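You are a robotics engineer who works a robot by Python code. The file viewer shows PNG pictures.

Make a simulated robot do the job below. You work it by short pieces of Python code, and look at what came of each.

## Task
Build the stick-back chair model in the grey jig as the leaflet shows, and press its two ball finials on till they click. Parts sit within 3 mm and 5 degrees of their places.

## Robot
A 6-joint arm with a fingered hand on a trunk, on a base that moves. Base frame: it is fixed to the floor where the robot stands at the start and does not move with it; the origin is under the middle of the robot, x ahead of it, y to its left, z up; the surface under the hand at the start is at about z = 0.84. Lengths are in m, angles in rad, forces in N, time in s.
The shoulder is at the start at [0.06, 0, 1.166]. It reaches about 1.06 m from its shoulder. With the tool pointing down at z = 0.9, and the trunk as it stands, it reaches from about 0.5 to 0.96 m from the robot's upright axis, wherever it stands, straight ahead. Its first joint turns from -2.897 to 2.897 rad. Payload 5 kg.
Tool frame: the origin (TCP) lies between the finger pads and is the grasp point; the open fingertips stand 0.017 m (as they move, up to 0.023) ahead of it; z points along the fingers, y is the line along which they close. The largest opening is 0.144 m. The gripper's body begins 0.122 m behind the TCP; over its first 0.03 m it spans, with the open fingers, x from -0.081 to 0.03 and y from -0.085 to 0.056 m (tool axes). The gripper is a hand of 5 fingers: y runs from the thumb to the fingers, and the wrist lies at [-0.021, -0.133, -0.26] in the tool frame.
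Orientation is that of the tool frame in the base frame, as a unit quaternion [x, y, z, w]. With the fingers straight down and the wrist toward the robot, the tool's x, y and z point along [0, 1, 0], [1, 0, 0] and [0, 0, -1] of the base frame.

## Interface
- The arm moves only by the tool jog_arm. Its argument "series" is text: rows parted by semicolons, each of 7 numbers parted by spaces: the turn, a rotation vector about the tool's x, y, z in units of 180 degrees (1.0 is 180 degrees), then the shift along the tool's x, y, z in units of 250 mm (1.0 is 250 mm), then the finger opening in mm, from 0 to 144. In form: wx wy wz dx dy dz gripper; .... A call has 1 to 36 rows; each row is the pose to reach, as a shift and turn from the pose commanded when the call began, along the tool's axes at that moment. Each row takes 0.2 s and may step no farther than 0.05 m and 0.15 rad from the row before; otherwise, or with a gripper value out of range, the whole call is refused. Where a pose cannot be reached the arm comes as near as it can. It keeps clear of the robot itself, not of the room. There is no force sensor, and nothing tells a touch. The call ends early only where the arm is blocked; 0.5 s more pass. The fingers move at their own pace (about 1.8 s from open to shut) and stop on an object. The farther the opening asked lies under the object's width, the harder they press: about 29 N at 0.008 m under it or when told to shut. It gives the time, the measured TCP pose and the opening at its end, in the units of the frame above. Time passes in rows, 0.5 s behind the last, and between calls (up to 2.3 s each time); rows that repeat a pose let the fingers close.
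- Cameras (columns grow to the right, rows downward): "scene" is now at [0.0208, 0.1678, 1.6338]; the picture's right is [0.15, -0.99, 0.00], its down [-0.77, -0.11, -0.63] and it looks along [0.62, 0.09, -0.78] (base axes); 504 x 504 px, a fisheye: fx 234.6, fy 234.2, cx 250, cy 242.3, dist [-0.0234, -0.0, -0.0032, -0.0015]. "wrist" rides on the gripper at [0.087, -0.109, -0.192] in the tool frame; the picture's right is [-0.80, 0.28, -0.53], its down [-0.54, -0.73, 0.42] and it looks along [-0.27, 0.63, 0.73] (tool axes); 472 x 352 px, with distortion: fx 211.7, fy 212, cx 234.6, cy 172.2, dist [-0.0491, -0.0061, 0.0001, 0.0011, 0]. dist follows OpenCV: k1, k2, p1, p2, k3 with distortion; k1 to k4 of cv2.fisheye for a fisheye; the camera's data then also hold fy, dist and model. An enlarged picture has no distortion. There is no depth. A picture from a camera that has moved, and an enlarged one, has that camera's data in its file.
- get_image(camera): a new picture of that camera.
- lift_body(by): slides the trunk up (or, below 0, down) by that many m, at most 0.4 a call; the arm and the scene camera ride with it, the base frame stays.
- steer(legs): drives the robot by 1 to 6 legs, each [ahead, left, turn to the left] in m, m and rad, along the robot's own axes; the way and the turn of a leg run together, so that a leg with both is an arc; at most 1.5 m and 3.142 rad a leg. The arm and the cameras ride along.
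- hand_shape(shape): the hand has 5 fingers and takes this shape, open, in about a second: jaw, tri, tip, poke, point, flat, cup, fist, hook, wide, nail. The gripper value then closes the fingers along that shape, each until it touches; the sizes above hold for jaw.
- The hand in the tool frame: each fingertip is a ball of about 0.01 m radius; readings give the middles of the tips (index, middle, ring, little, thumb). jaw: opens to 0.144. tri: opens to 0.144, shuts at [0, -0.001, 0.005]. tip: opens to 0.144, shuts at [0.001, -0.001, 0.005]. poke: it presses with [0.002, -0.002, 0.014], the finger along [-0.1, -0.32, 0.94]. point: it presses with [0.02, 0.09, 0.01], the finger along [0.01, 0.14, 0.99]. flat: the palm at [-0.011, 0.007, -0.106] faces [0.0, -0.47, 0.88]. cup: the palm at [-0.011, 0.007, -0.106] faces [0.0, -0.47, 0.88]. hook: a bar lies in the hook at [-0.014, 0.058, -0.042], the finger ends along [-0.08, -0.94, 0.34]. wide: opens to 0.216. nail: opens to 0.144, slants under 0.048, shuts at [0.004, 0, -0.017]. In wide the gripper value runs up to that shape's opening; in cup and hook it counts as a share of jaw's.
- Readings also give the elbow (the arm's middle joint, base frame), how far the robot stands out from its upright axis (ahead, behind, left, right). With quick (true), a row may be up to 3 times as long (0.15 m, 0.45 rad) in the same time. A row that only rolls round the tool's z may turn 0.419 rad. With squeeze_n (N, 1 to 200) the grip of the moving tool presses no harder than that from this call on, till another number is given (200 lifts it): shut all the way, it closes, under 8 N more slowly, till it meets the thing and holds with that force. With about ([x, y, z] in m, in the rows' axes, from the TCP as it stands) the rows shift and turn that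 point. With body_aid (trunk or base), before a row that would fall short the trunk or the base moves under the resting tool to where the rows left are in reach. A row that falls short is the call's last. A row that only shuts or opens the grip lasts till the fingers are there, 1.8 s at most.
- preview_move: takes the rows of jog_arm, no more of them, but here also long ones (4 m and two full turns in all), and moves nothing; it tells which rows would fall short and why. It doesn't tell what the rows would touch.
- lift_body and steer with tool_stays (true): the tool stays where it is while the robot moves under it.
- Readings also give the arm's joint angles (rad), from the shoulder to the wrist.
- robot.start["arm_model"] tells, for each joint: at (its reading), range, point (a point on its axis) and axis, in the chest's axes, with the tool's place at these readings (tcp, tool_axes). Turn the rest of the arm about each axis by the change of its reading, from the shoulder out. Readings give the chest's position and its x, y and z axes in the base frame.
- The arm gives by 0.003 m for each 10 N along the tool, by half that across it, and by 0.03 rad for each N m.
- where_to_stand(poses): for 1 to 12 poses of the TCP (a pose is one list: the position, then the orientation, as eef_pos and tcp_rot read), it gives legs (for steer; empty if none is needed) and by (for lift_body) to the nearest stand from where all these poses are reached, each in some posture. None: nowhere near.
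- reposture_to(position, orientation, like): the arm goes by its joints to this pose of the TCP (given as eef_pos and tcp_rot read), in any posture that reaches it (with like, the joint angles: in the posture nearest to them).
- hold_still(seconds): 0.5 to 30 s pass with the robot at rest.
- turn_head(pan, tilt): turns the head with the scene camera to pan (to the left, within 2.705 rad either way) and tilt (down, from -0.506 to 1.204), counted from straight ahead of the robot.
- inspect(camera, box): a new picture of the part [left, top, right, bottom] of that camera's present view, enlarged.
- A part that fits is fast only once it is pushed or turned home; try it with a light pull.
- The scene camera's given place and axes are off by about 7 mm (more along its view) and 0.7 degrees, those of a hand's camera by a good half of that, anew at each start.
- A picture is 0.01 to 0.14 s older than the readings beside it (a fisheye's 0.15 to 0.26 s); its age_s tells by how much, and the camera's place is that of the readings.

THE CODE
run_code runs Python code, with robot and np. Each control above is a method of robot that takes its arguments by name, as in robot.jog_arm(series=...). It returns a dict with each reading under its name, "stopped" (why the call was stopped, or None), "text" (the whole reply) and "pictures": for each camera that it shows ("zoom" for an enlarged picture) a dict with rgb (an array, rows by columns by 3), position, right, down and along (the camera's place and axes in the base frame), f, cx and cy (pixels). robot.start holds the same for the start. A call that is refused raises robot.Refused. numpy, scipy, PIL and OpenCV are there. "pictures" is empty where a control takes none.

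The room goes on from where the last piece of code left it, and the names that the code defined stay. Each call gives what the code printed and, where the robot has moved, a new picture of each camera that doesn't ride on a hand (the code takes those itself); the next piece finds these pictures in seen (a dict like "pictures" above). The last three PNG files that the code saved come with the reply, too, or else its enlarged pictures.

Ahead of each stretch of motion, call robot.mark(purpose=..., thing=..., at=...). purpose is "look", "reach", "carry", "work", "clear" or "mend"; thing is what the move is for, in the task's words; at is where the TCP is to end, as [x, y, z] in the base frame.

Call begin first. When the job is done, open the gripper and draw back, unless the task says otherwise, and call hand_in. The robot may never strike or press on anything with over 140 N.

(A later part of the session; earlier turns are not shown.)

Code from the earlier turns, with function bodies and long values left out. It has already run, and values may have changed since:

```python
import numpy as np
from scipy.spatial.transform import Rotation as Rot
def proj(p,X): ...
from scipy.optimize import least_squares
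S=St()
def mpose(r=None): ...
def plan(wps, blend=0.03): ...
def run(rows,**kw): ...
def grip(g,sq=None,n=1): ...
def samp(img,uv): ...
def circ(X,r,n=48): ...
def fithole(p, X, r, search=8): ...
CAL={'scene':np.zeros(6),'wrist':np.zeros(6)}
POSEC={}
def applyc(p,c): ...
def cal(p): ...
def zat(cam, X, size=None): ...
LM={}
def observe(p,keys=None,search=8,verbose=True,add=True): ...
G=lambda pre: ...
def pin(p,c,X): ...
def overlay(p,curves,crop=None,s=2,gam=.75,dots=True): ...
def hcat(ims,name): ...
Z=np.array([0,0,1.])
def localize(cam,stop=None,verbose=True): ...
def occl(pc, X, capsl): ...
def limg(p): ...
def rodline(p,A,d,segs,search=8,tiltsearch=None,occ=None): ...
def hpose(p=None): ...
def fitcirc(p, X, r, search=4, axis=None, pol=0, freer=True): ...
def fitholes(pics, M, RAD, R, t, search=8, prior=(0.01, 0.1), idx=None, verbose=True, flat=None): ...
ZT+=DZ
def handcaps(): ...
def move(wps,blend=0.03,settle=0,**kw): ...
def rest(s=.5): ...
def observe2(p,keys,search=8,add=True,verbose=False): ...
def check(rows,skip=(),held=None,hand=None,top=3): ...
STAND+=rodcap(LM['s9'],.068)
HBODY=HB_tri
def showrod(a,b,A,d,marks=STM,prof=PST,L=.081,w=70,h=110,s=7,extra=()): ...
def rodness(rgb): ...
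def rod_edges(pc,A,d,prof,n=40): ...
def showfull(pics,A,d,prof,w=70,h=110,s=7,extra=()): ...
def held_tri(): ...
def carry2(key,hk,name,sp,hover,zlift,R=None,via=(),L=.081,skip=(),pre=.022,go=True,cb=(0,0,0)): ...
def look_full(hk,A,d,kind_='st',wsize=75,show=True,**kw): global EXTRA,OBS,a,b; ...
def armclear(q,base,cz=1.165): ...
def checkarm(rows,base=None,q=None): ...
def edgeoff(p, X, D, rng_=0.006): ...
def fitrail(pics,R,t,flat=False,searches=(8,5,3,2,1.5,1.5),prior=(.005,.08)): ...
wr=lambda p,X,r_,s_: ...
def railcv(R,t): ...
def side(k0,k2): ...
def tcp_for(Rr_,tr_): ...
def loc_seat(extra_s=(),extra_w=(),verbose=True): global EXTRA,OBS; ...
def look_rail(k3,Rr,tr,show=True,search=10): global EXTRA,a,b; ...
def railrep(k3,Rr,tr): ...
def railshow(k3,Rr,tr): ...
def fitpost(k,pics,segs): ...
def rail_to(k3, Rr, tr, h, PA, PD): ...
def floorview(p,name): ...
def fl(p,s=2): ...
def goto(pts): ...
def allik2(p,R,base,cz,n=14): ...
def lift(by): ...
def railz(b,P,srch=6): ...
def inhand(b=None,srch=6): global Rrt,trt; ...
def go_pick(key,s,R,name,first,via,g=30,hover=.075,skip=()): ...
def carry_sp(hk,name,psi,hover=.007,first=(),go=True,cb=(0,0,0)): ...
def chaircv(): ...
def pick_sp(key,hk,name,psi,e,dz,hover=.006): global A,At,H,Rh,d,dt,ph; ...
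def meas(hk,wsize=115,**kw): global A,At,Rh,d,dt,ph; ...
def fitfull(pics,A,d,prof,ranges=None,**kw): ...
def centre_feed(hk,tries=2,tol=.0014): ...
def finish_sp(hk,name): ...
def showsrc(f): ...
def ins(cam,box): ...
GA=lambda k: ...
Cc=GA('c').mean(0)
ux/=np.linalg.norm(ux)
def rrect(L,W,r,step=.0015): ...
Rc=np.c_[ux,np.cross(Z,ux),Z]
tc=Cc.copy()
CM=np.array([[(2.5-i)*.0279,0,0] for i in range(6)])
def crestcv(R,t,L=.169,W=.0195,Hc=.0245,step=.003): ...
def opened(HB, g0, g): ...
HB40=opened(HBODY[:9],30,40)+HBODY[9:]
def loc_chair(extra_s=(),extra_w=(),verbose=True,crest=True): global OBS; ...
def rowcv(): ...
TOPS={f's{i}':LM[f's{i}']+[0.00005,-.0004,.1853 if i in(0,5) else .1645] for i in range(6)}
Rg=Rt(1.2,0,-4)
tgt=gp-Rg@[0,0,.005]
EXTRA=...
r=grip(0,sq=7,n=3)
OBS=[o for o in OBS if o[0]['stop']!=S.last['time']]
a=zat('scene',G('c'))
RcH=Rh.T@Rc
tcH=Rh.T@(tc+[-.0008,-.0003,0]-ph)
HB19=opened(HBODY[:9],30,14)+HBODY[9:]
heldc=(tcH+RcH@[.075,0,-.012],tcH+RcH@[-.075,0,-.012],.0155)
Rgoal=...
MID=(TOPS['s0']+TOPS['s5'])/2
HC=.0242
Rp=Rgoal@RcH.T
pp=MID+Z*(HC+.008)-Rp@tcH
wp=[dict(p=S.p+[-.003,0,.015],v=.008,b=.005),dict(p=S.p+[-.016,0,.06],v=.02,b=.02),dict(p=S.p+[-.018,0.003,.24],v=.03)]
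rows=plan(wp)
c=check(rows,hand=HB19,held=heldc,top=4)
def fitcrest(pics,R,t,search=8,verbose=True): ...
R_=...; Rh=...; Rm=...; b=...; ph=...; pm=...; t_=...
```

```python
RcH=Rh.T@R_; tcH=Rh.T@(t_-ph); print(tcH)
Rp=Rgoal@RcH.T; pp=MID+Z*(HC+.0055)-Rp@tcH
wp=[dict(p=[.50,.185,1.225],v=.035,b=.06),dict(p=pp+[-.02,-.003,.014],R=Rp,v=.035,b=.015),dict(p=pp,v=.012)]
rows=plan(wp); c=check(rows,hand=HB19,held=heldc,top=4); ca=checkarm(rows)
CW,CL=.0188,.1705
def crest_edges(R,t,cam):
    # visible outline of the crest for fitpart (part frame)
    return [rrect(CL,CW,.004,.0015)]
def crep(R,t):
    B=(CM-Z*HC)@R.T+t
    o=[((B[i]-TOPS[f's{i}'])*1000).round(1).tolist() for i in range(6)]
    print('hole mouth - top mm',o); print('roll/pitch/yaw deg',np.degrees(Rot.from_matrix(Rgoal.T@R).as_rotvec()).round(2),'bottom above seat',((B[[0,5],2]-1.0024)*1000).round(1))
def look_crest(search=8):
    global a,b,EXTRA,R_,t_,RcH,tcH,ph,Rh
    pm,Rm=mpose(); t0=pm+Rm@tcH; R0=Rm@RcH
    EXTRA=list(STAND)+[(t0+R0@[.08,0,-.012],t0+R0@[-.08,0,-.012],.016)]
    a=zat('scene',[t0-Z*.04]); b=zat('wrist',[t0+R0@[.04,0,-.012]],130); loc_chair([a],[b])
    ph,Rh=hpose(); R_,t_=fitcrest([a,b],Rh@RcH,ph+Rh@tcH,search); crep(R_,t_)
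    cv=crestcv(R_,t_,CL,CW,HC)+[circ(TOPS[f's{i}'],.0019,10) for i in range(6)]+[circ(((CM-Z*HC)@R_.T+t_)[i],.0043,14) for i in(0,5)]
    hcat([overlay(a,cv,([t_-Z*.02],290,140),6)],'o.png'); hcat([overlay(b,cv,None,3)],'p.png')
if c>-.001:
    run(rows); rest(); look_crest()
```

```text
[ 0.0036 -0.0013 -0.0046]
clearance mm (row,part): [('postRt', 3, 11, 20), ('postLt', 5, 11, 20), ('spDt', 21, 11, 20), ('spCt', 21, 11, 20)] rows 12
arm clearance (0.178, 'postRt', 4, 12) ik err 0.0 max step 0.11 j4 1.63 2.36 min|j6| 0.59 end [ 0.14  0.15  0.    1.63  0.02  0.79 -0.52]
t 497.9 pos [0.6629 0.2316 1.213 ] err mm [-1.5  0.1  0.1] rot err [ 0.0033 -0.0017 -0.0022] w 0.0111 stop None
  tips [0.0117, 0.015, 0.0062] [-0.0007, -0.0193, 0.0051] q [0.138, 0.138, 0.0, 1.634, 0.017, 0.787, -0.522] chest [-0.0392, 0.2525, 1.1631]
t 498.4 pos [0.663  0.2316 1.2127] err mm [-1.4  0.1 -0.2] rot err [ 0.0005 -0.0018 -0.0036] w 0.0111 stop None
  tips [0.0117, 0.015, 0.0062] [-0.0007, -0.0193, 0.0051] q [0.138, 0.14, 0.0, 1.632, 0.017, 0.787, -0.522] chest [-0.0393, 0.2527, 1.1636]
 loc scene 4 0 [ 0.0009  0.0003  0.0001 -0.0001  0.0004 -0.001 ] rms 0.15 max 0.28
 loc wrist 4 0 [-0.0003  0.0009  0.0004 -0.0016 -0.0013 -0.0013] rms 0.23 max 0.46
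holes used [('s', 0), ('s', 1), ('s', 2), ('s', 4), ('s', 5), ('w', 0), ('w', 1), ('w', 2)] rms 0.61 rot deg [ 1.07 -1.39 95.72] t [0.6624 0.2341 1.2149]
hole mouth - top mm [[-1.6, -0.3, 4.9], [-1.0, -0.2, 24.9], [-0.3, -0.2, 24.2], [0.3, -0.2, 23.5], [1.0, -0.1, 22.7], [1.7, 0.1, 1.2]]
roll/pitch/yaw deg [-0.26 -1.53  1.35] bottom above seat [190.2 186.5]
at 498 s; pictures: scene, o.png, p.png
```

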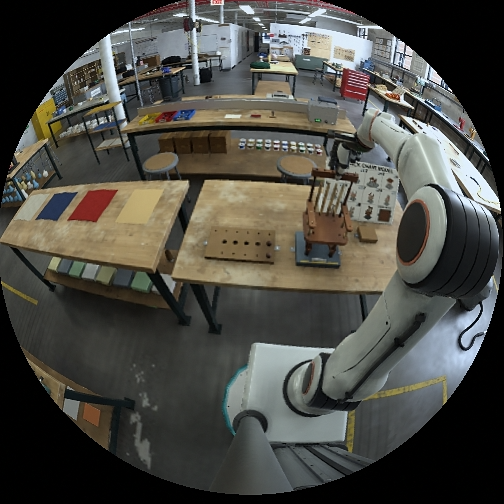

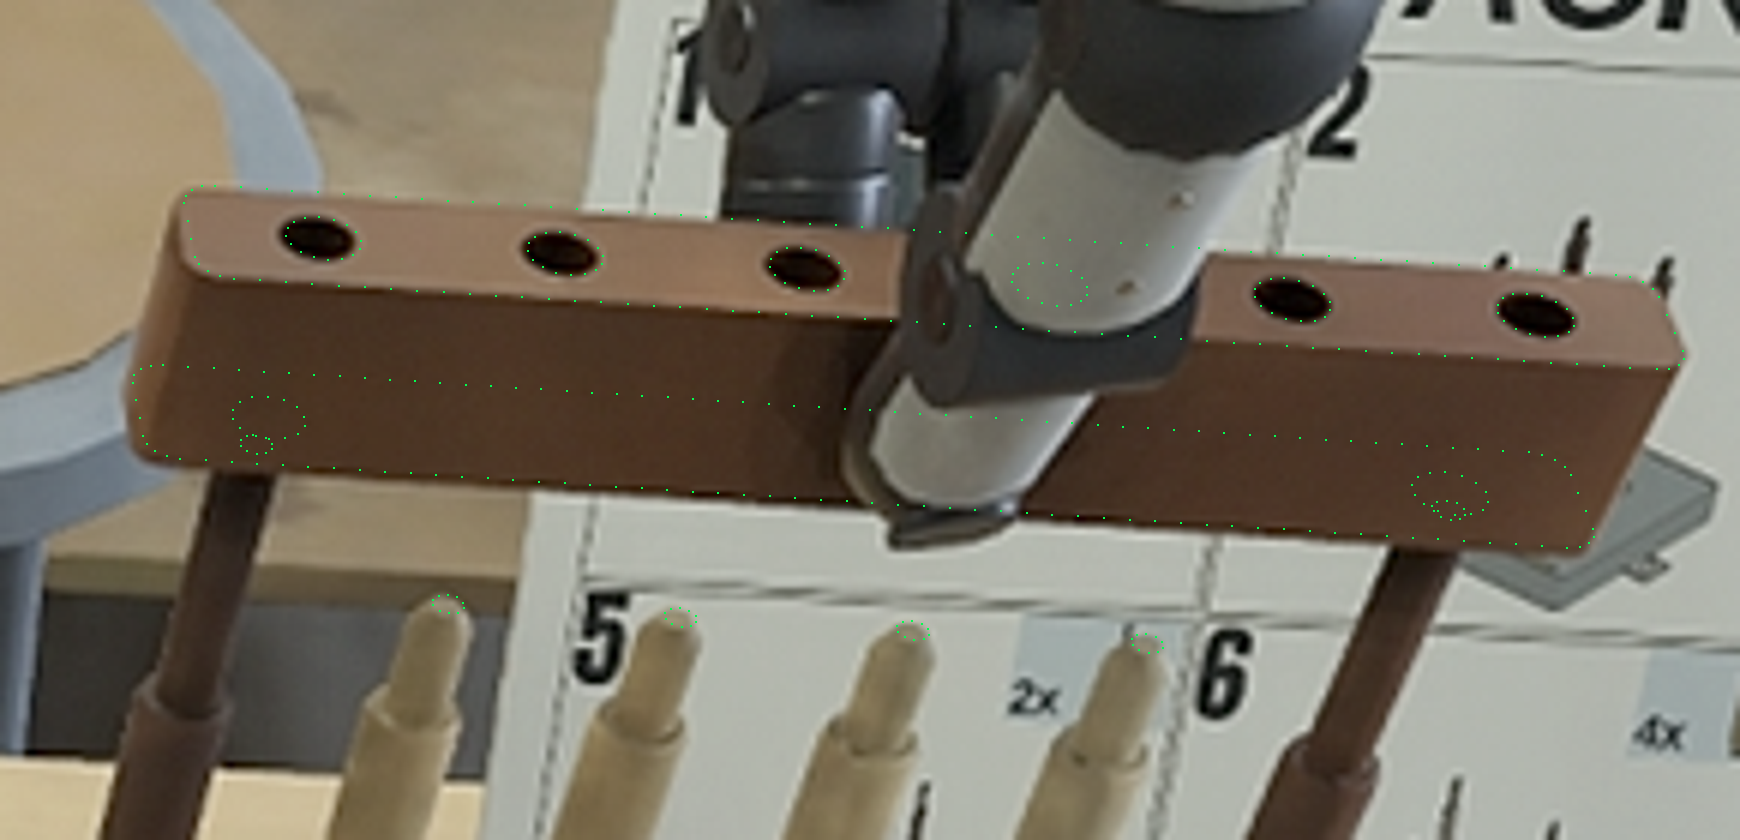

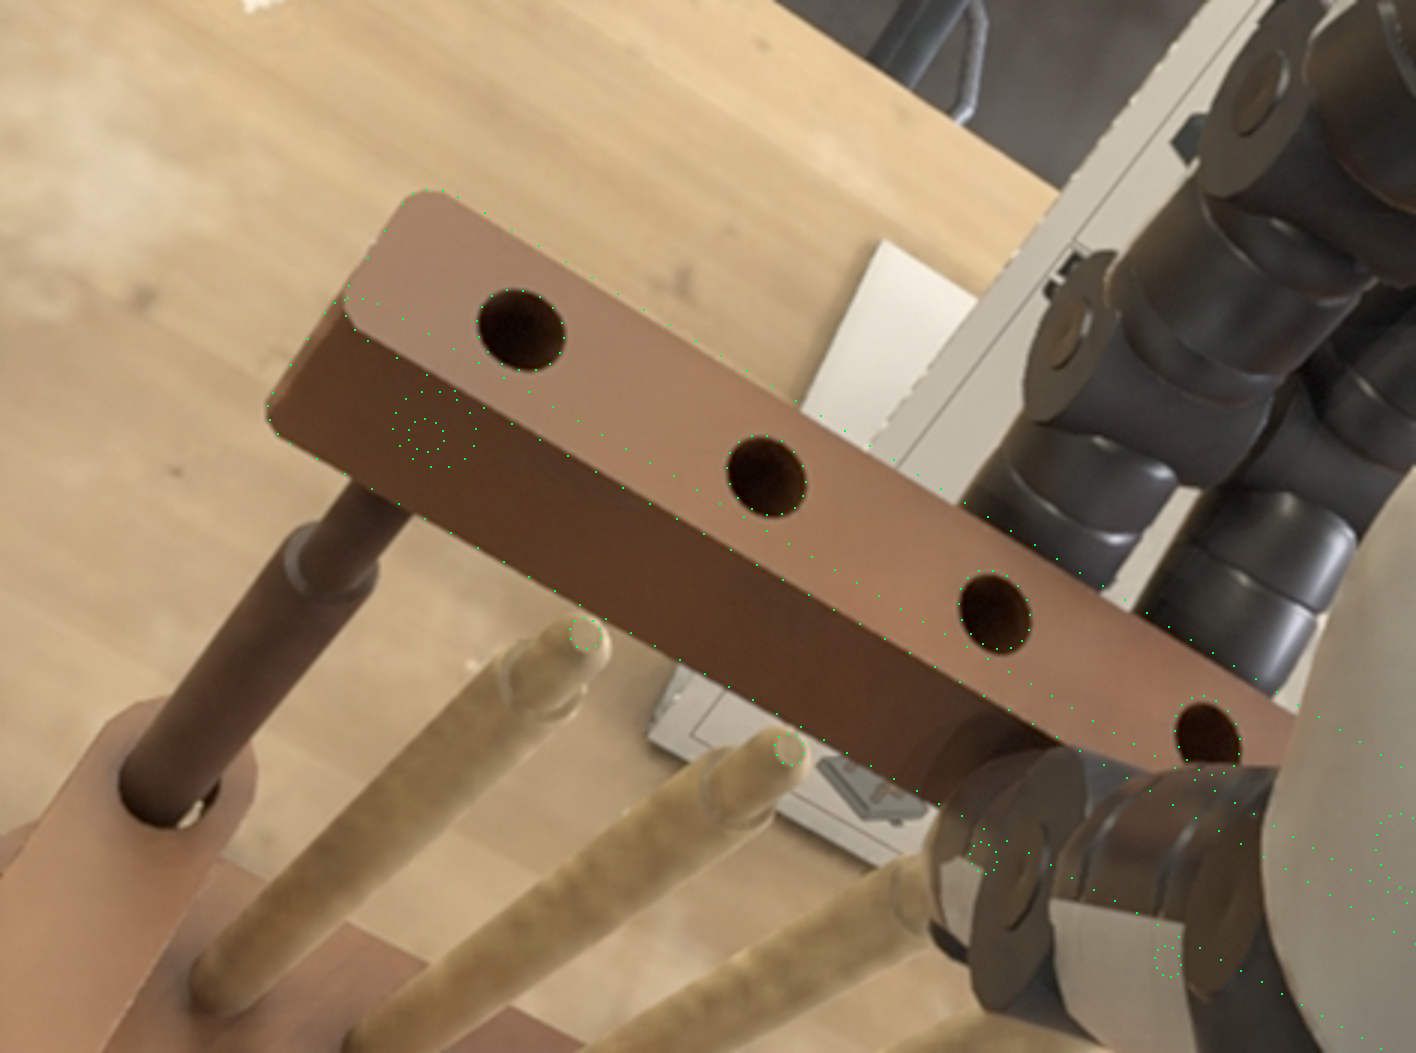

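```python
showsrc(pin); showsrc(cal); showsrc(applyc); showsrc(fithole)
def lineobs(p,A_,segs,search=3,occ=None):
    m=rodline(p,A_,Z,segs,search,1.5,occ=occ); return m
def edgeobs(p,P0,P1,search=2.5,occ=(),n=40):
    # straight edge between two 3D points: returns image points on the found edge
    pc=cal(p); img=limg(p); Hh,W=img.shape[:2]; s=np.linspace(0,1,n); X=P0+np.outer(s,P1-P0); uv=proj(pc,X); t=uv[-1]-uv[0]; t/=np.linalg.norm(t); nn=np.array([t[1],-t[0]])
    ok=(uv.min(1)>6)&(uv[:,0]<W-7)&(uv[:,1]<Hh-7)&~occl(pc,X,list(occ))
    if ok.sum()<6: return None
    o=np.arange(-search-2,search+2.01,.25); g=np.linalg.norm(np.gradient(samp(img,uv[ok][:,None]+o[None,:,None]*nn),axis=1),axis=2)*4*(np.abs(o)<search+1.2)
    k=g.argmax(1); mx=g.max(1); ww=np.clip(g-.6*mx[:,None],0,None)*(np.abs(o[None]-o[k][:,None])<1.4); off=(ww*o).sum(1)/(ww.sum(1)+1e-9)
    M=np.c_[1-s[ok],s[ok]]; w0=np.clip(mx/10,0,1); w=w0.copy()
    for _ in range(8): x=np.linalg.lstsq(M*w[:,None],off*w,rcond=None)[0]; res=off-M@x; w=w0/(1+(res/.3)**2)
    ss=s[ok][[0,-1]]; return dict(s=ss,uv=uv[ok][[0,-1]]+np.outer(np.c_[1-ss,ss]@x,nn),n=nn,inl=float((np.abs(res)<.4).mean()),off=x)
def joint_crest(a,b,R,t,tops=True,posts=True,verbose=True,usewrist=(0,1,2),usescene=(0,1,2,4,5)):
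    st=S.last['time']; base=[o for o in OBS if o[0]['stop']==st]; hc=handcaps()
    for it in range(2):
        cr=[(t+R@[.078,0,-.012],t+R@[-.078,0,-.012],.0135)]; pts=[(p,LM[k],uv,.25) for p,k,uv in base]; lines=[]; ch=[]; ed=[]
        for p in (a,b):
            pc=cal(p)
            for i in (1,2,3,4):
                X=TOPS[f's{i}']
                if not tops or occl(pc,circ(X,.002,6),hc+cr).any() or (p is b and i>2): continue
                h=fitcirc(p,X,.0020,2.5,None,-1 if p is b else 0)
                if p is b and h['inl']>.45 and abs(h['D']-4.1)<.5: pts.append((p,X,h['uv'],.5))
            for i in range(6):
                if not posts and i in(0,5): continue
                A_=TOPS[f's{i}']*[1,1,0]+Z*1.0024; m=rodline(p,A_,Z,[(.085 if i in(0,1,5) else .05,.143,.0058)],2.5,1.5,occ=hc+cr)
                if m and m['inl']>.6 and m['s'][1]-m['s'][0]>.03: lines.append((p,A_+np.outer(m['s'],Z),m['uv'],.35 if p is a else .7))
            X=CM@R.T+t
            for i in (usescene if p is a else usewrist):
                h=fitcirc(p,X[i],.0043,3,R[:,2],1)
                if h['inl']>.7 and abs(h['D']-8.7)<.7: ch.append((p,i,h['uv']))
            sy=np.sign(R[:,1]@(pc['position']-t))
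            for zz_ in (0,-HC):
                P0,P1=np.array([.078,sy*CW/2,zz_]),np.array([-.078,sy*CW/2,zz_]); m=edgeobs(p,t+R@P0,t+R@P1,2.5,[(c_[0],c_[1],c_[2]+.004) for c_ in hc])
                if m and m['inl']>.6: ed.append((p,P0+np.outer(m['s'],P1-P0),m['uv'],m['n']))
        def f(x,raw=False):
            C={'scene':CAL['scene']+x[:6],'wrist':CAL['wrist']+x[6:12]}; Rn=Rot.from_rotvec(x[15:18]).as_matrix()@R; tn=t+x[12:15]; o=[[],[],[],[]]
            for p,X,uv,sg in pts: o[0]+=list((pin(p,C[p['cam']],X[None])[0]-uv)/sg)
            for p,X,uv,sg in lines:
                tt=uv[1]-uv[0]; n=np.array([tt[1],-tt[0]])/np.linalg.norm(tt); o[1]+=list((pin(p,C[p['cam']],X)-uv)@n/sg)
            for p,i,uv in ch: o[2]+=list((pin(p,C[p['cam']],(Rn@CM[i]+tn)[None])[0]-uv)/.15)
            for p,X,uv,n in ed:
                Xs=X*[1,1+x[18]/CW,1+x[19]/HC]; o[3]+=list((pin(p,C[p['cam']],Xs@Rn.T+tn)-uv)@n/.3)
            if raw: return o
            o=np.concatenate(o); return np.r_[np.sign(o)*np.sqrt(8*(np.sqrt(1+o**2/4)-1)),x[:12]/np.tile([.0012,.0012,.001,.0018,.0018,.0018],2),x[12:15]/.01,x[15:18]/.05,x[18:]/.00025]
        x0=np.r_[POSEC.get(('scene',st),np.zeros(6)),POSEC.get(('wrist',st),np.zeros(6)),np.zeros(8)]
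        s_=least_squares(f,x0,x_scale=.001); x=s_.x; POSEC[('scene',st)]=x[:6]; POSEC[('wrist',st)]=x[6:12]; o=f(x,True)
        R=Rot.from_rotvec(x[15:18]).as_matrix()@R; t=t+x[12:15]
    cov=np.linalg.inv(s_.jac.T@s_.jac); sd=np.sqrt(np.diag(cov))
    if verbose: print('n',[len(v) for v in (pts,lines,ch,ed)],'chi rms',[np.sqrt(np.mean(np.square(v))).round(2) if len(v) else None for v in o],'sd t mm',(sd[12:15]*1000).round(2),'sd deg',np.degrees(sd[15:18]).round(2),'dW,dH',(x[18:]*1000).round(2))
    return R,t
R_,t_=joint_crest(a,b,R_,t_); crep(R_,t_)
ph,Rh=hpose(); print('in hand',Rh.T@(t_-ph),np.degrees(Rot.from_matrix((Rh.T@R_)@RcH.T).as_rotvec()))
def show_crest():
    cv=crestcv(R_,t_,CL,CW,HC)+[circ(TOPS[f's{i}'],.0019,10) for i in range(6)]+[circ(((CM-Z*HC)@R_.T+t_)[i],.0043,14) for i in(0,5)]
    hcat([overlay(a,cv,([t_-Z*.02],290,140),6)],'o.png'); hcat([overlay(b,cv,None,3)],'p.png')
show_crest()
```

```text
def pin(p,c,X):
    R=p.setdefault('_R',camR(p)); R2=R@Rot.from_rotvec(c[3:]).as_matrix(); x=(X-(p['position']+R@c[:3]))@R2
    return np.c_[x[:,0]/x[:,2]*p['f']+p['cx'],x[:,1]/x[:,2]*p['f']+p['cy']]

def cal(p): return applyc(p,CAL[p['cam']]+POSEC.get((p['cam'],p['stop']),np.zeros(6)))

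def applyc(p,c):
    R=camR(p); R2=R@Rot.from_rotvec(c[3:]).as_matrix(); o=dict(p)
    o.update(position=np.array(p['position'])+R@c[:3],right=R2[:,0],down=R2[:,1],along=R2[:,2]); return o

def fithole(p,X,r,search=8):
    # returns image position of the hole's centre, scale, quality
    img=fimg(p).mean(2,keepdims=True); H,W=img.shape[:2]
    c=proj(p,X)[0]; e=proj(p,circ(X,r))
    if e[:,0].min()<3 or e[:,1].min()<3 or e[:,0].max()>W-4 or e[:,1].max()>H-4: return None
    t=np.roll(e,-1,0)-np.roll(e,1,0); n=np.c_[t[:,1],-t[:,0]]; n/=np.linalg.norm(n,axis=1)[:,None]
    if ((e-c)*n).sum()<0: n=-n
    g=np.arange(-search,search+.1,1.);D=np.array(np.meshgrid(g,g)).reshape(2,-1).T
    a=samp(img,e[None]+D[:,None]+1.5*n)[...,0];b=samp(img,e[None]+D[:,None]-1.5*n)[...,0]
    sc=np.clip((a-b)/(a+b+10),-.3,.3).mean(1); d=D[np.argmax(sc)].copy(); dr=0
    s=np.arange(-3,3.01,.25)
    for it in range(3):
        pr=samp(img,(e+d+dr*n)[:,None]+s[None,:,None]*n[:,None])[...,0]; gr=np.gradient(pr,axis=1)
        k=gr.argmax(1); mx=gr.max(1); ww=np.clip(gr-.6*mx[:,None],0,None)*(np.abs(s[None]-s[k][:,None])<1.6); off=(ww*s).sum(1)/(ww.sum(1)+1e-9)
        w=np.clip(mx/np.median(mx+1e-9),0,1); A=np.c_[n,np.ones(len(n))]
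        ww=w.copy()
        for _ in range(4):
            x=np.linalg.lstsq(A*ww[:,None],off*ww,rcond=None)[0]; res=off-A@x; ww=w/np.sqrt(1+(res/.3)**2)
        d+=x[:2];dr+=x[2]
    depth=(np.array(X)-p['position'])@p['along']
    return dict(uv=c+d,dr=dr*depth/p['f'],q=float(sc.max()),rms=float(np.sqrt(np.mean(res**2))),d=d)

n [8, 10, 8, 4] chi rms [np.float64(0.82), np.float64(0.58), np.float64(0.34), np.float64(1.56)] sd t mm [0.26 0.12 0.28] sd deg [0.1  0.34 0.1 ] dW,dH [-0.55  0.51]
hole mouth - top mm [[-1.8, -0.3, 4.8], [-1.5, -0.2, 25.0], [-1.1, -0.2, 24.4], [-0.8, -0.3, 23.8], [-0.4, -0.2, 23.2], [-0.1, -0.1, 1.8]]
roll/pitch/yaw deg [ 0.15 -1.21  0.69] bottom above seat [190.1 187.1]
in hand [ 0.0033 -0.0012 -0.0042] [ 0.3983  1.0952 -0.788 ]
at 498 s; pictures: o.png, p.png
```

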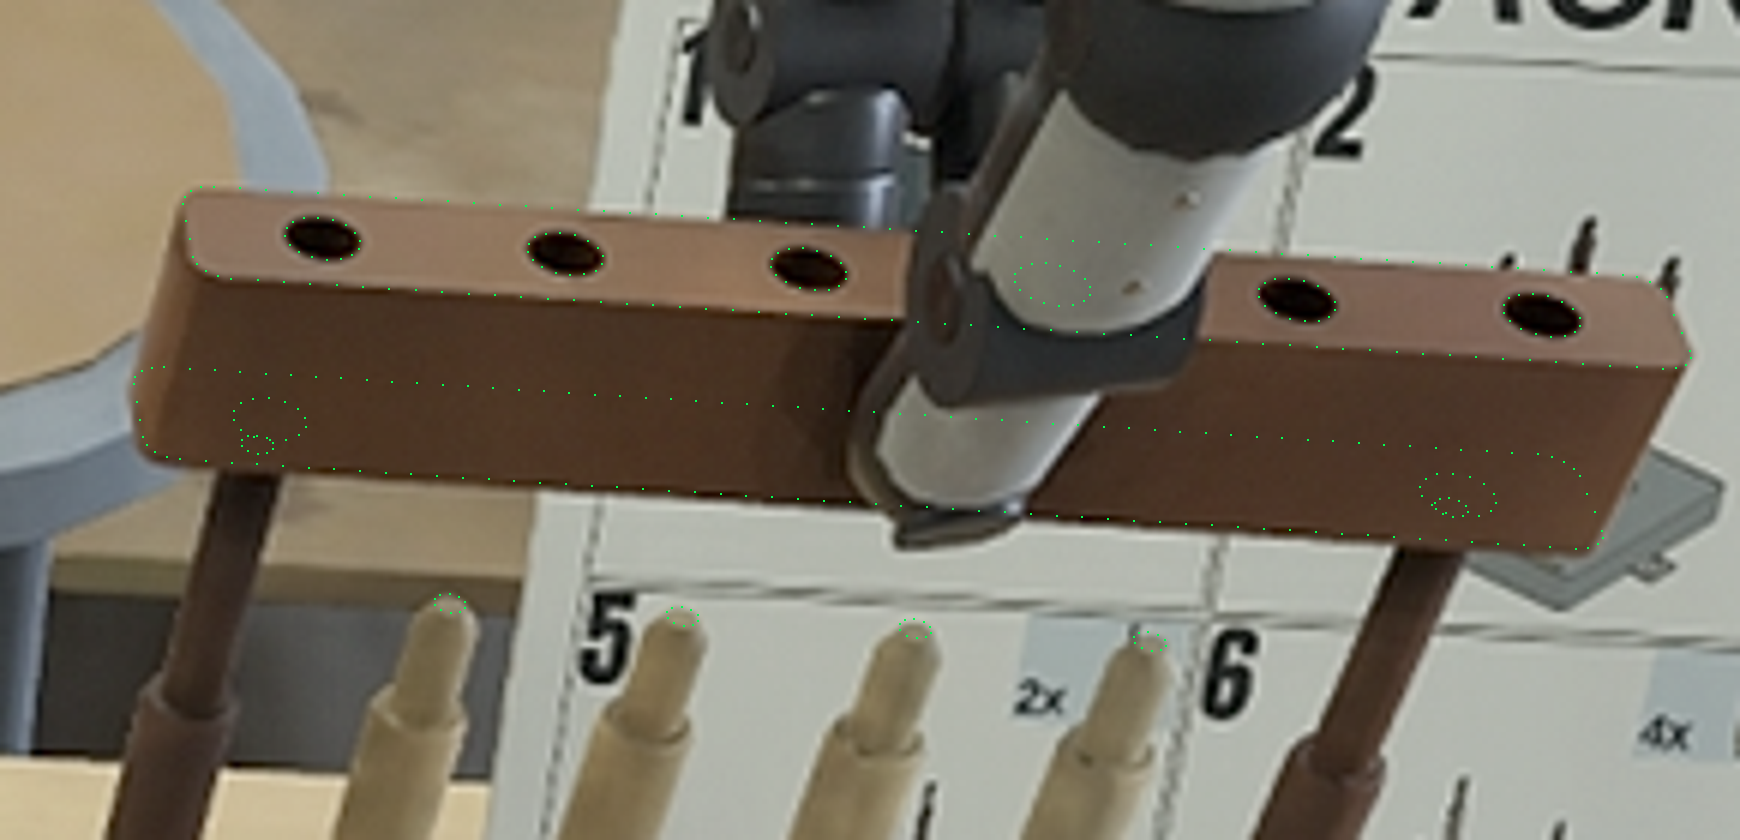

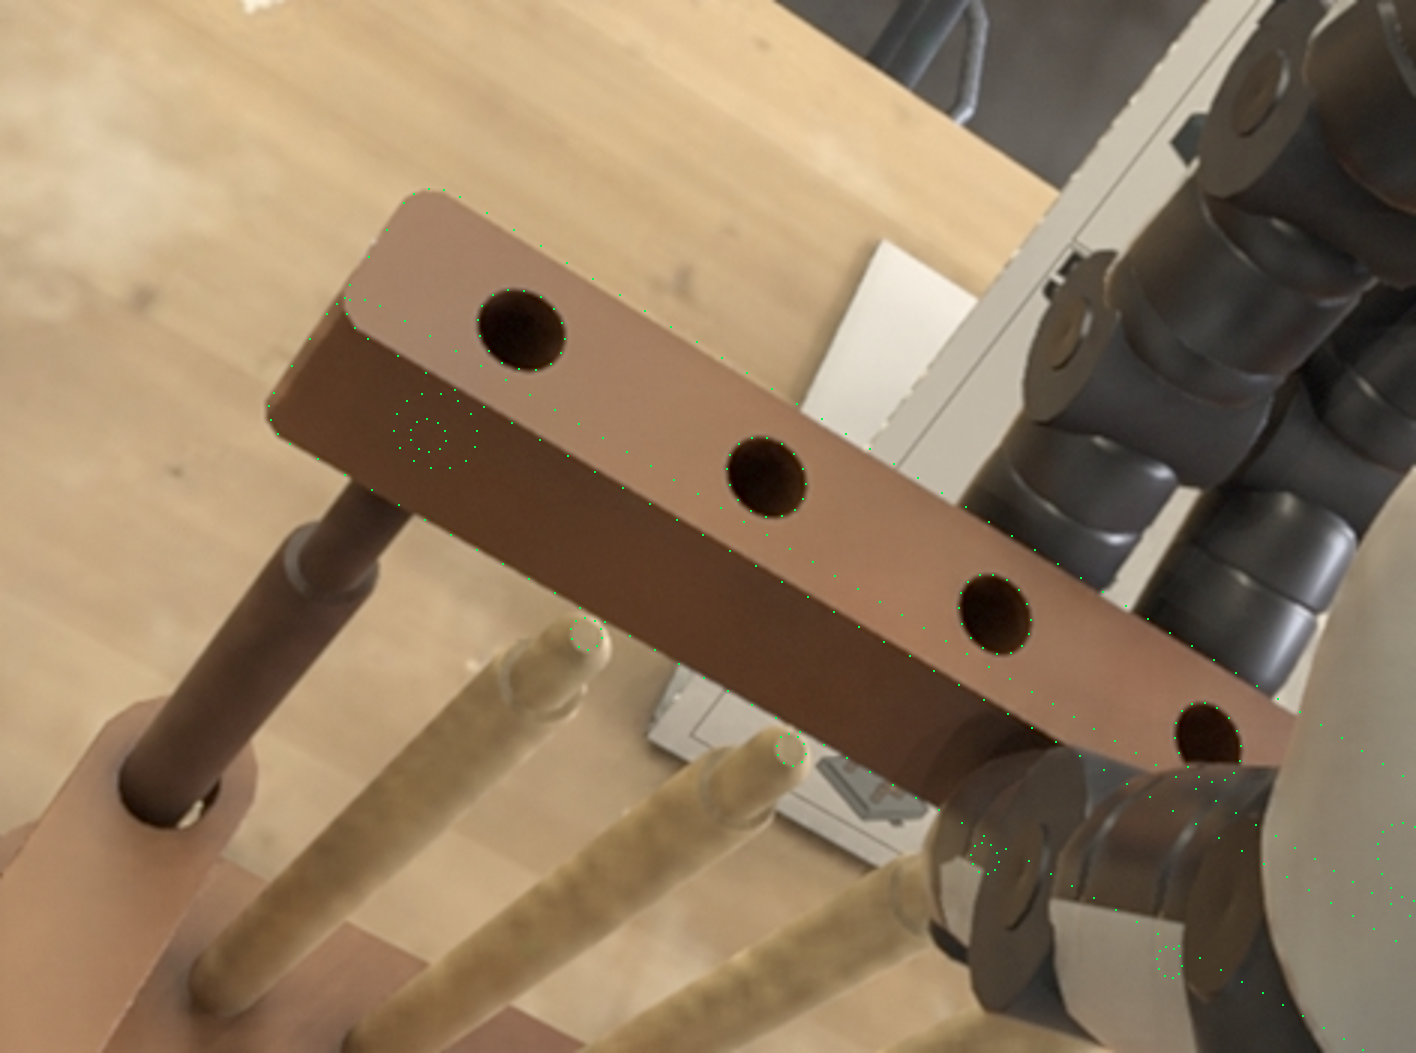

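```python
CW,HC=.0183,.0247
def crest_to(hb,frac=1.,dxy=(0,0)):
    # commanded pose that sets the crest level with its underside hb above the seat
    ph,Rh=hpose(); tg=MID*[1,1,0]+Z*(1.0024+hb+HC)+np.r_[dxy,0]; Q=Rot.from_rotvec(Rot.from_matrix(Rgoal@R_.T).as_rotvec()*frac).as_matrix()
    return S.p+(tg+Q@(ph-t_)-ph),Q@S.R
def look_crest(search=6,show=True,**kw):
    global a,b,EXTRA,R_,t_,RcH,tcH,ph,Rh
    pm,Rm=mpose(); t0=pm+Rm@tcH; R0=Rm@RcH
    EXTRA=list(STAND)+[(t0+R0@[.08,0,-.012],t0+R0@[-.08,0,-.012],.016)]
    a=zat('scene',[t0-Z*.04]); b=zat('wrist',[t0+R0@[.04,0,-.012]],130); loc_chair([a],[b],verbose=False)
    ph,Rh=hpose(); R_,t_=fitcrest([a,b],Rh@RcH,ph+Rh@tcH,search,False); R_,t_=joint_crest(a,b,R_,t_,**kw); crep(R_,t_)
    ph,Rh=hpose(); RcH=Rh.T@R_; tcH=Rh.T@(t_-ph); t3=np.array(S.last['fingertips']); print('in hand',tcH,'depth',round(((t3[0,1]+t3[1,1])/2-t3[4,1])*1000,1))
    if show: show_crest()
ph,Rh=hpose(); RcH=Rh.T@R_; tcH=Rh.T@(t_-ph)
p,R=crest_to(.1853+.0015); print((p-S.p)*1000)
move([dict(p=p,R=R,v=.003)]); rest(); look_crest()
```

```text
[ 0.8311  0.606  -1.2208]
t 499.3 pos [0.6633 0.2339 1.2124] err mm [-1.9  1.8  0.7] rot err [-0.0011  0.0015  0.0033] w 0.0111 stop None
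  tips [0.0117, 0.015, 0.0062] [-0.0007, -0.0193, 0.0051] q [0.12, 0.138, 0.0, 1.637, -0.033, 0.773, -0.476] chest [-0.0393, 0.2528, 1.1636]
t 499.8 pos [0.6633 0.2338 1.2125] err mm [-1.9  1.7  0.8] rot err [-0.0011  0.0015  0.0033] w 0.0111 stop None
  tips [0.0117, 0.015, 0.0062] [-0.0007, -0.0193, 0.0051] q [0.12, 0.138, 0.0, 1.637, -0.031, 0.773, -0.476] chest [-0.0393, 0.2528, 1.1636]
n [8, 10, 8, 4] chi rms [np.float64(0.94), np.float64(0.66), np.float64(0.23), np.float64(0.86)] sd t mm [0.25 0.12 0.28] sd deg [0.1  0.32 0.1 ] dW,dH [-0.26  0.42]
hole mouth - top mm [[-0.2, 0.6, 1.3], [-0.0, 0.7, 22.2], [0.3, 0.7, 22.2], [0.5, 0.6, 22.2], [0.7, 0.6, 22.3], [0.9, 0.7, 1.5]]
roll/pitch/yaw deg [-0.21  0.08  0.45] bottom above seat [186.6 186.8]
in hand [ 0.0033 -0.0013 -0.0043] depth 34.8
at 500 s; pictures: scene, o.png, p.png
```

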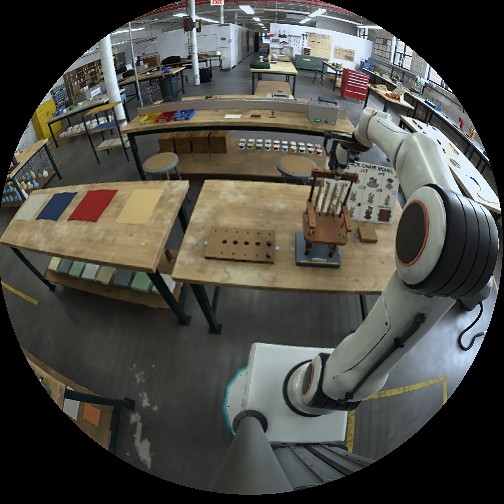

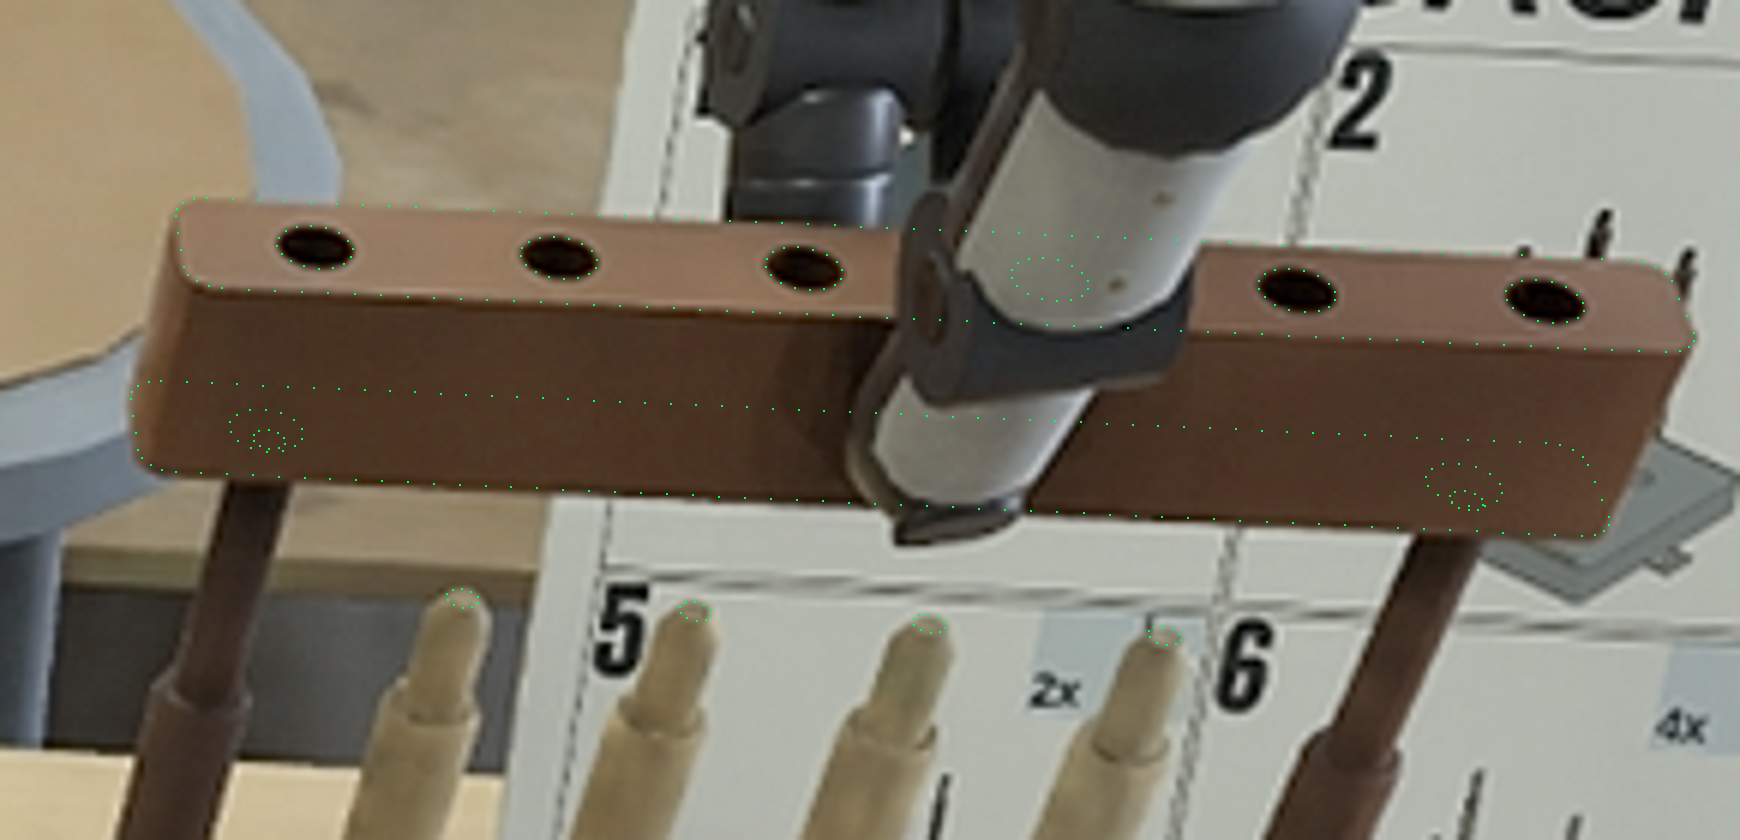

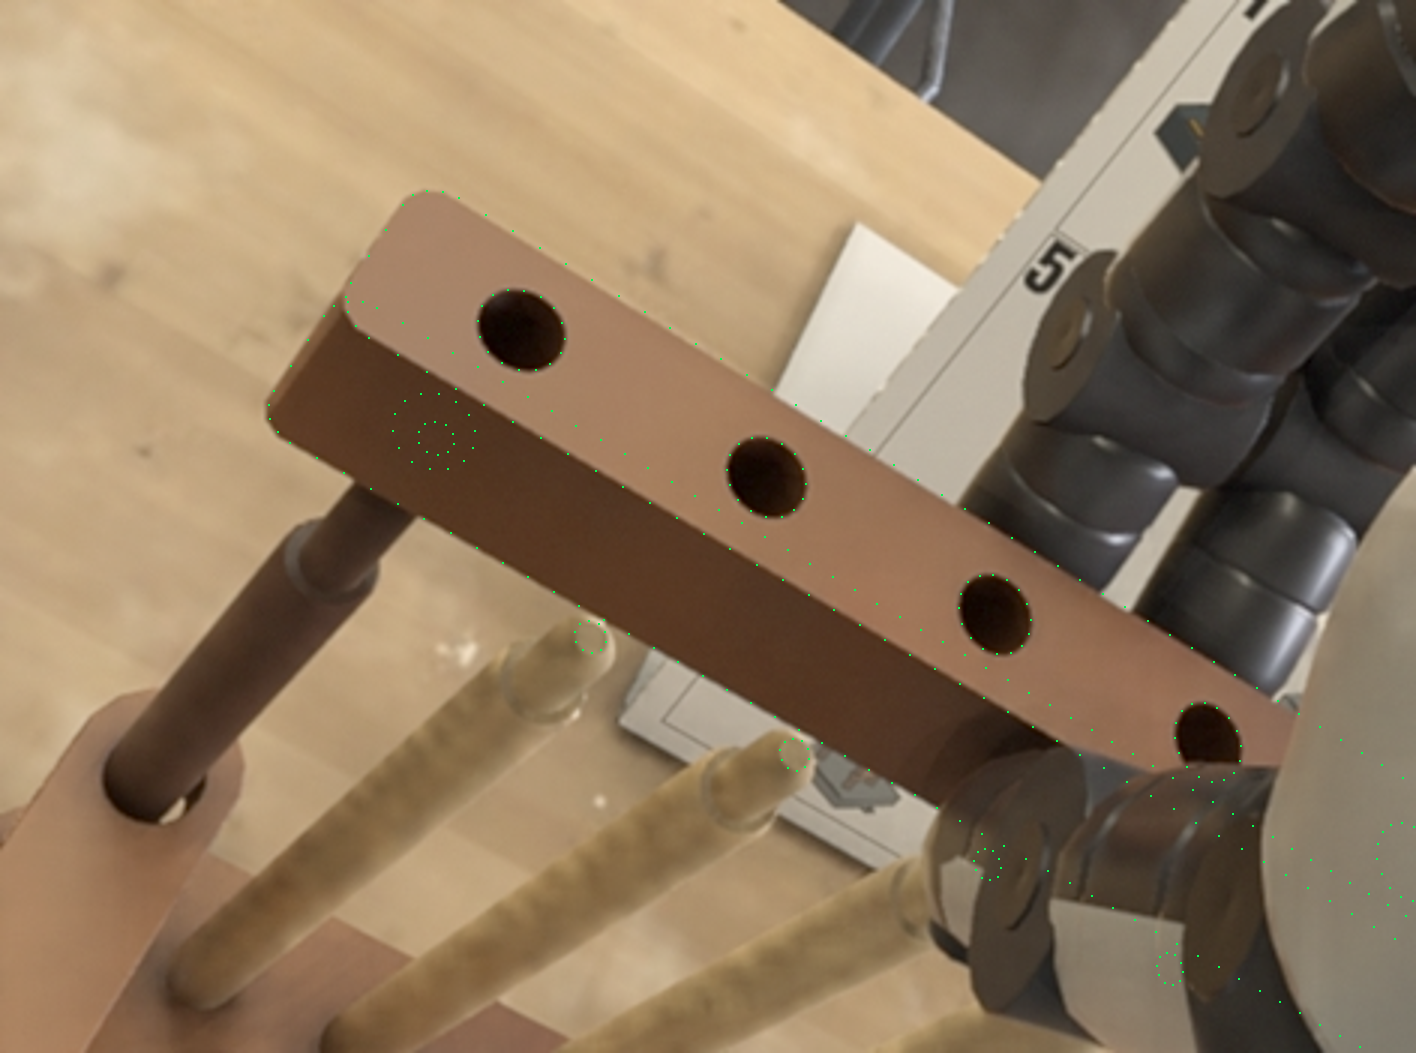

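```python
p,R=crest_to(.1853-.009,frac=.6); p0=S.p.copy(); dd=p-p0
run([(p0+dd*[.6,.6,.3],R,0),(p0+dd*[.8,.8,.65],R,0),(p0+dd*[.8,.8,1],R,0)]); rest(); look_crest(posts=False)
```

```text
t 500.7 pos [0.6622 0.232  1.2008] err mm [-2.8  0.5 -0.4] rot err [-0.0044  0.002  -0.0006] w 0.0114 stop None
  tips [0.0117, 0.015, 0.0062] [-0.0003, -0.0192, 0.0041] q [0.119, 0.14, 0.0, 1.66, -0.03, 0.745, -0.459] chest [-0.0393, 0.2528, 1.1636]
t 501.3 pos [0.6623 0.2319 1.2009] err mm [-2.7  0.4 -0.3] rot err [-0.0044  0.002  -0.0006] w 0.0124 stop None
  tips [0.0117, 0.015, 0.0062] [-0.0003, -0.0192, 0.0041] q [0.119, 0.14, 0.0, 1.66, -0.03, 0.745, -0.459] chest [-0.0393, 0.2528, 1.1636]
n [9, 7, 8, 4] chi rms [np.float64(1.48), np.float64(0.64), np.float64(0.25), np.float64(0.75)] sd t mm [0.23 0.12 0.27] sd deg [0.1  0.33 0.1 ] dW,dH [-0.22  0.38]
hole mouth - top mm [[0.5, -0.1, -8.9], [-0.0, -0.1, 12.0], [-0.4, -0.2, 12.2], [-0.9, -0.3, 12.3], [-1.4, -0.3, 12.5], [-1.9, -0.3, -8.1]]
roll/pitch/yaw deg [ 1.01  0.32 -1.01] bottom above seat [176.4 177.2]
in hand [ 0.0032 -0.0011 -0.0044] depth 34.4
at 501 s; pictures: scene, o.png, p.png
```

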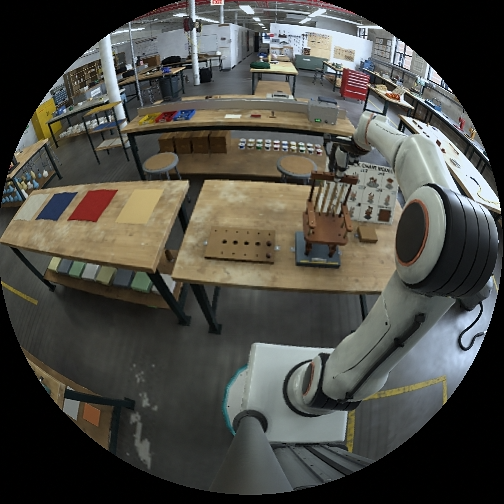

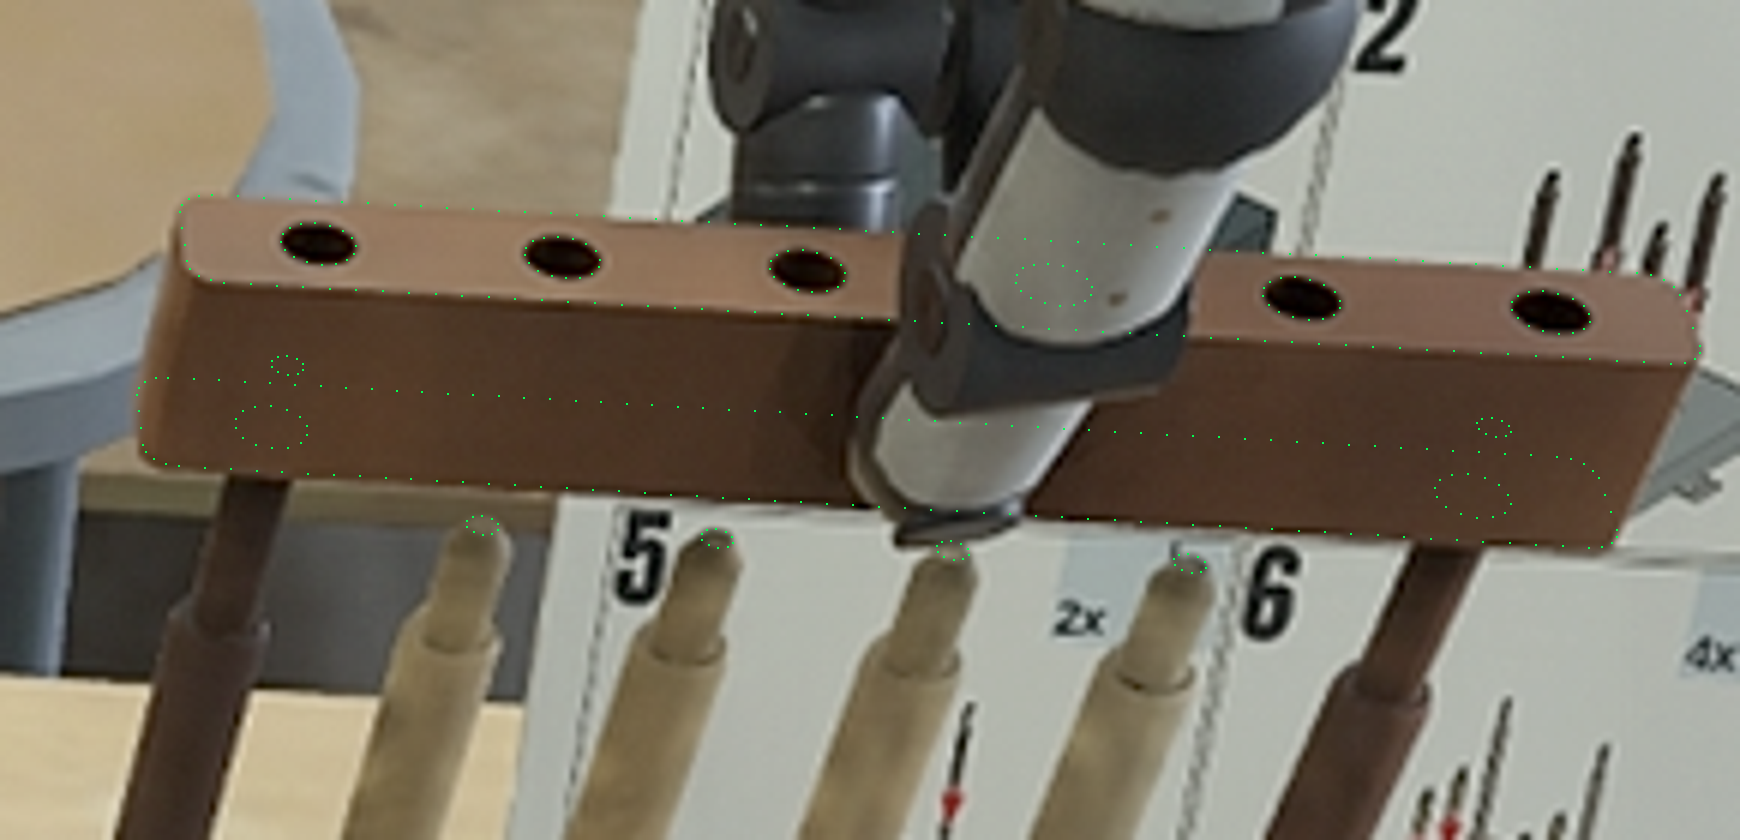

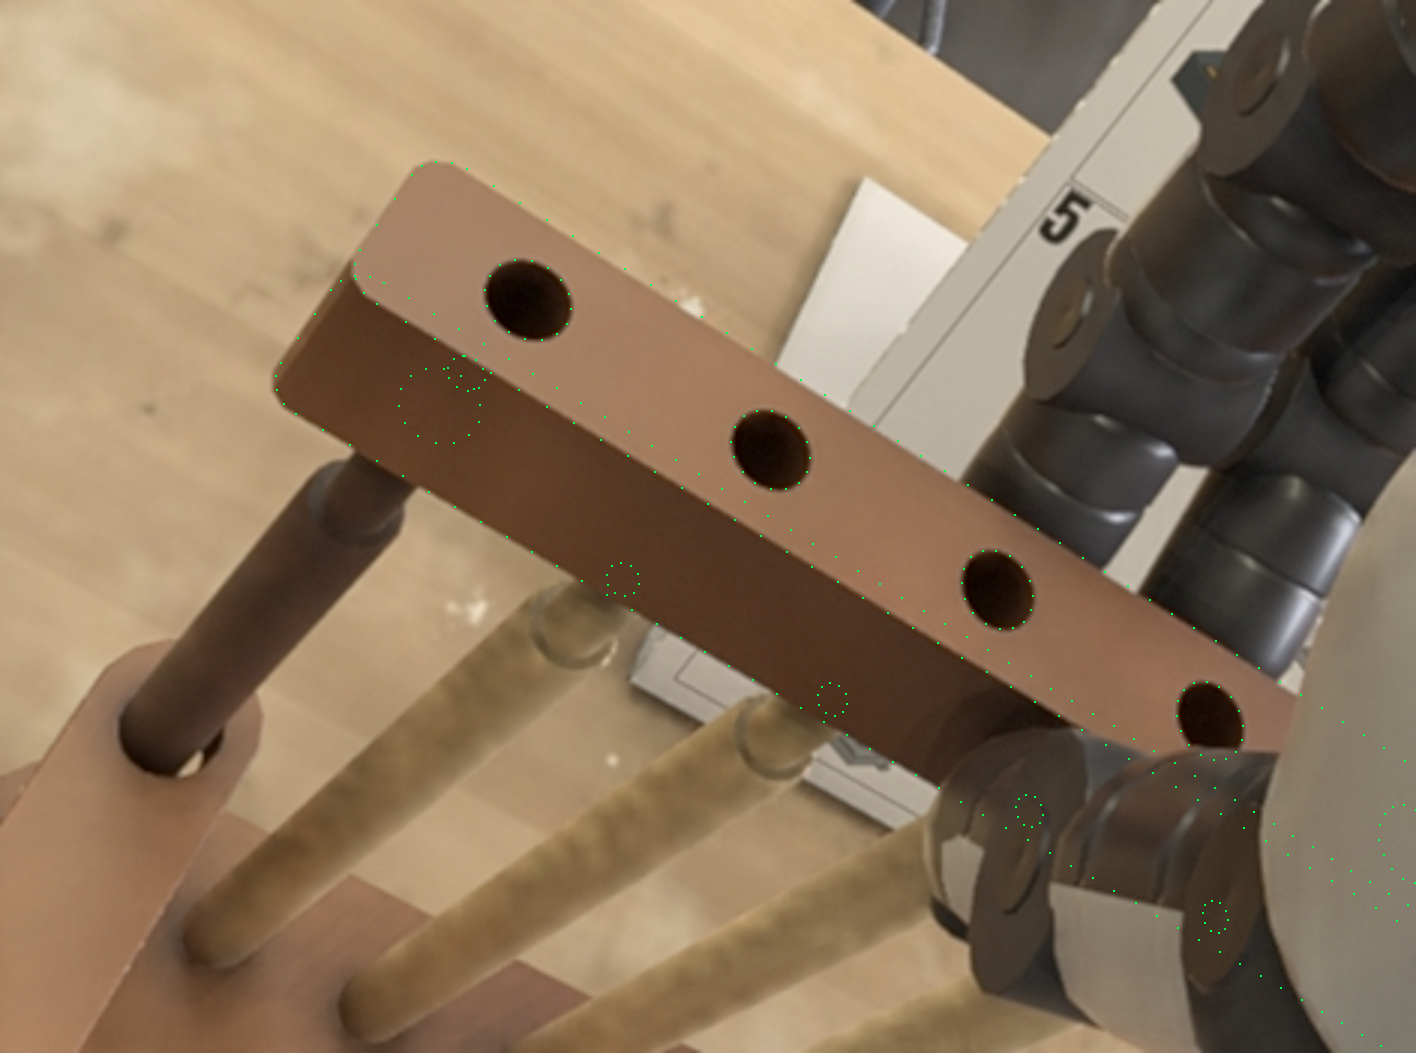

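```python
p,R=crest_to(.1645+.0022,frac=.75); p0=S.p.copy(); dd=p-p0; print(dd*1000)
move([dict(p=p,R=R,v=.004)]); rest(); look_crest(posts=False)
```

```text
[  0.3556   0.0844 -10.0582]
t 502.2 pos [0.6624 0.2324 1.1904] err mm [-2.9  0.8 -0.8] rot err [ 0.0005 -0.0003 -0.0035] w 0.0124 stop None
  tips [0.0117, 0.015, 0.0062] [-0.0003, -0.0192, 0.0041] q [0.127, 0.136, 0.0, 1.695, 0.028, 0.696, -0.492] chest [-0.0394, 0.2527, 1.1636]
t 502.7 pos [0.6624 0.2325 1.1905] err mm [-2.9  0.9 -0.7] rot err [ 0.0019  0.0012 -0.0034] w 0.0124 stop None
  tips [0.0117, 0.015, 0.0062] [-0.0003, -0.0192, 0.0041] q [0.127, 0.136, 0.0, 1.695, 0.028, 0.696, -0.492] chest [-0.0393, 0.2527, 1.1636]
n [8, 7, 8, 4] chi rms [np.float64(0.77), np.float64(0.66), np.float64(0.29), np.float64(0.93)] sd t mm [0.24 0.12 0.27] sd deg [0.11 0.34 0.11] dW,dH [-0.23  0.41]
hole mouth - top mm [[-0.0, 0.3, -18.9], [-0.3, 0.3, 1.9], [-0.5, 0.3, 1.8], [-0.7, 0.2, 1.7], [-1.0, 0.2, 1.6], [-1.2, 0.2, -19.2]]
roll/pitch/yaw deg [ 0.28 -0.15 -0.48] bottom above seat [166.4 166.1]
in hand [ 0.0032 -0.0011 -0.0045] depth 34.4
at 503 s; pictures: scene, o.png, p.png
```

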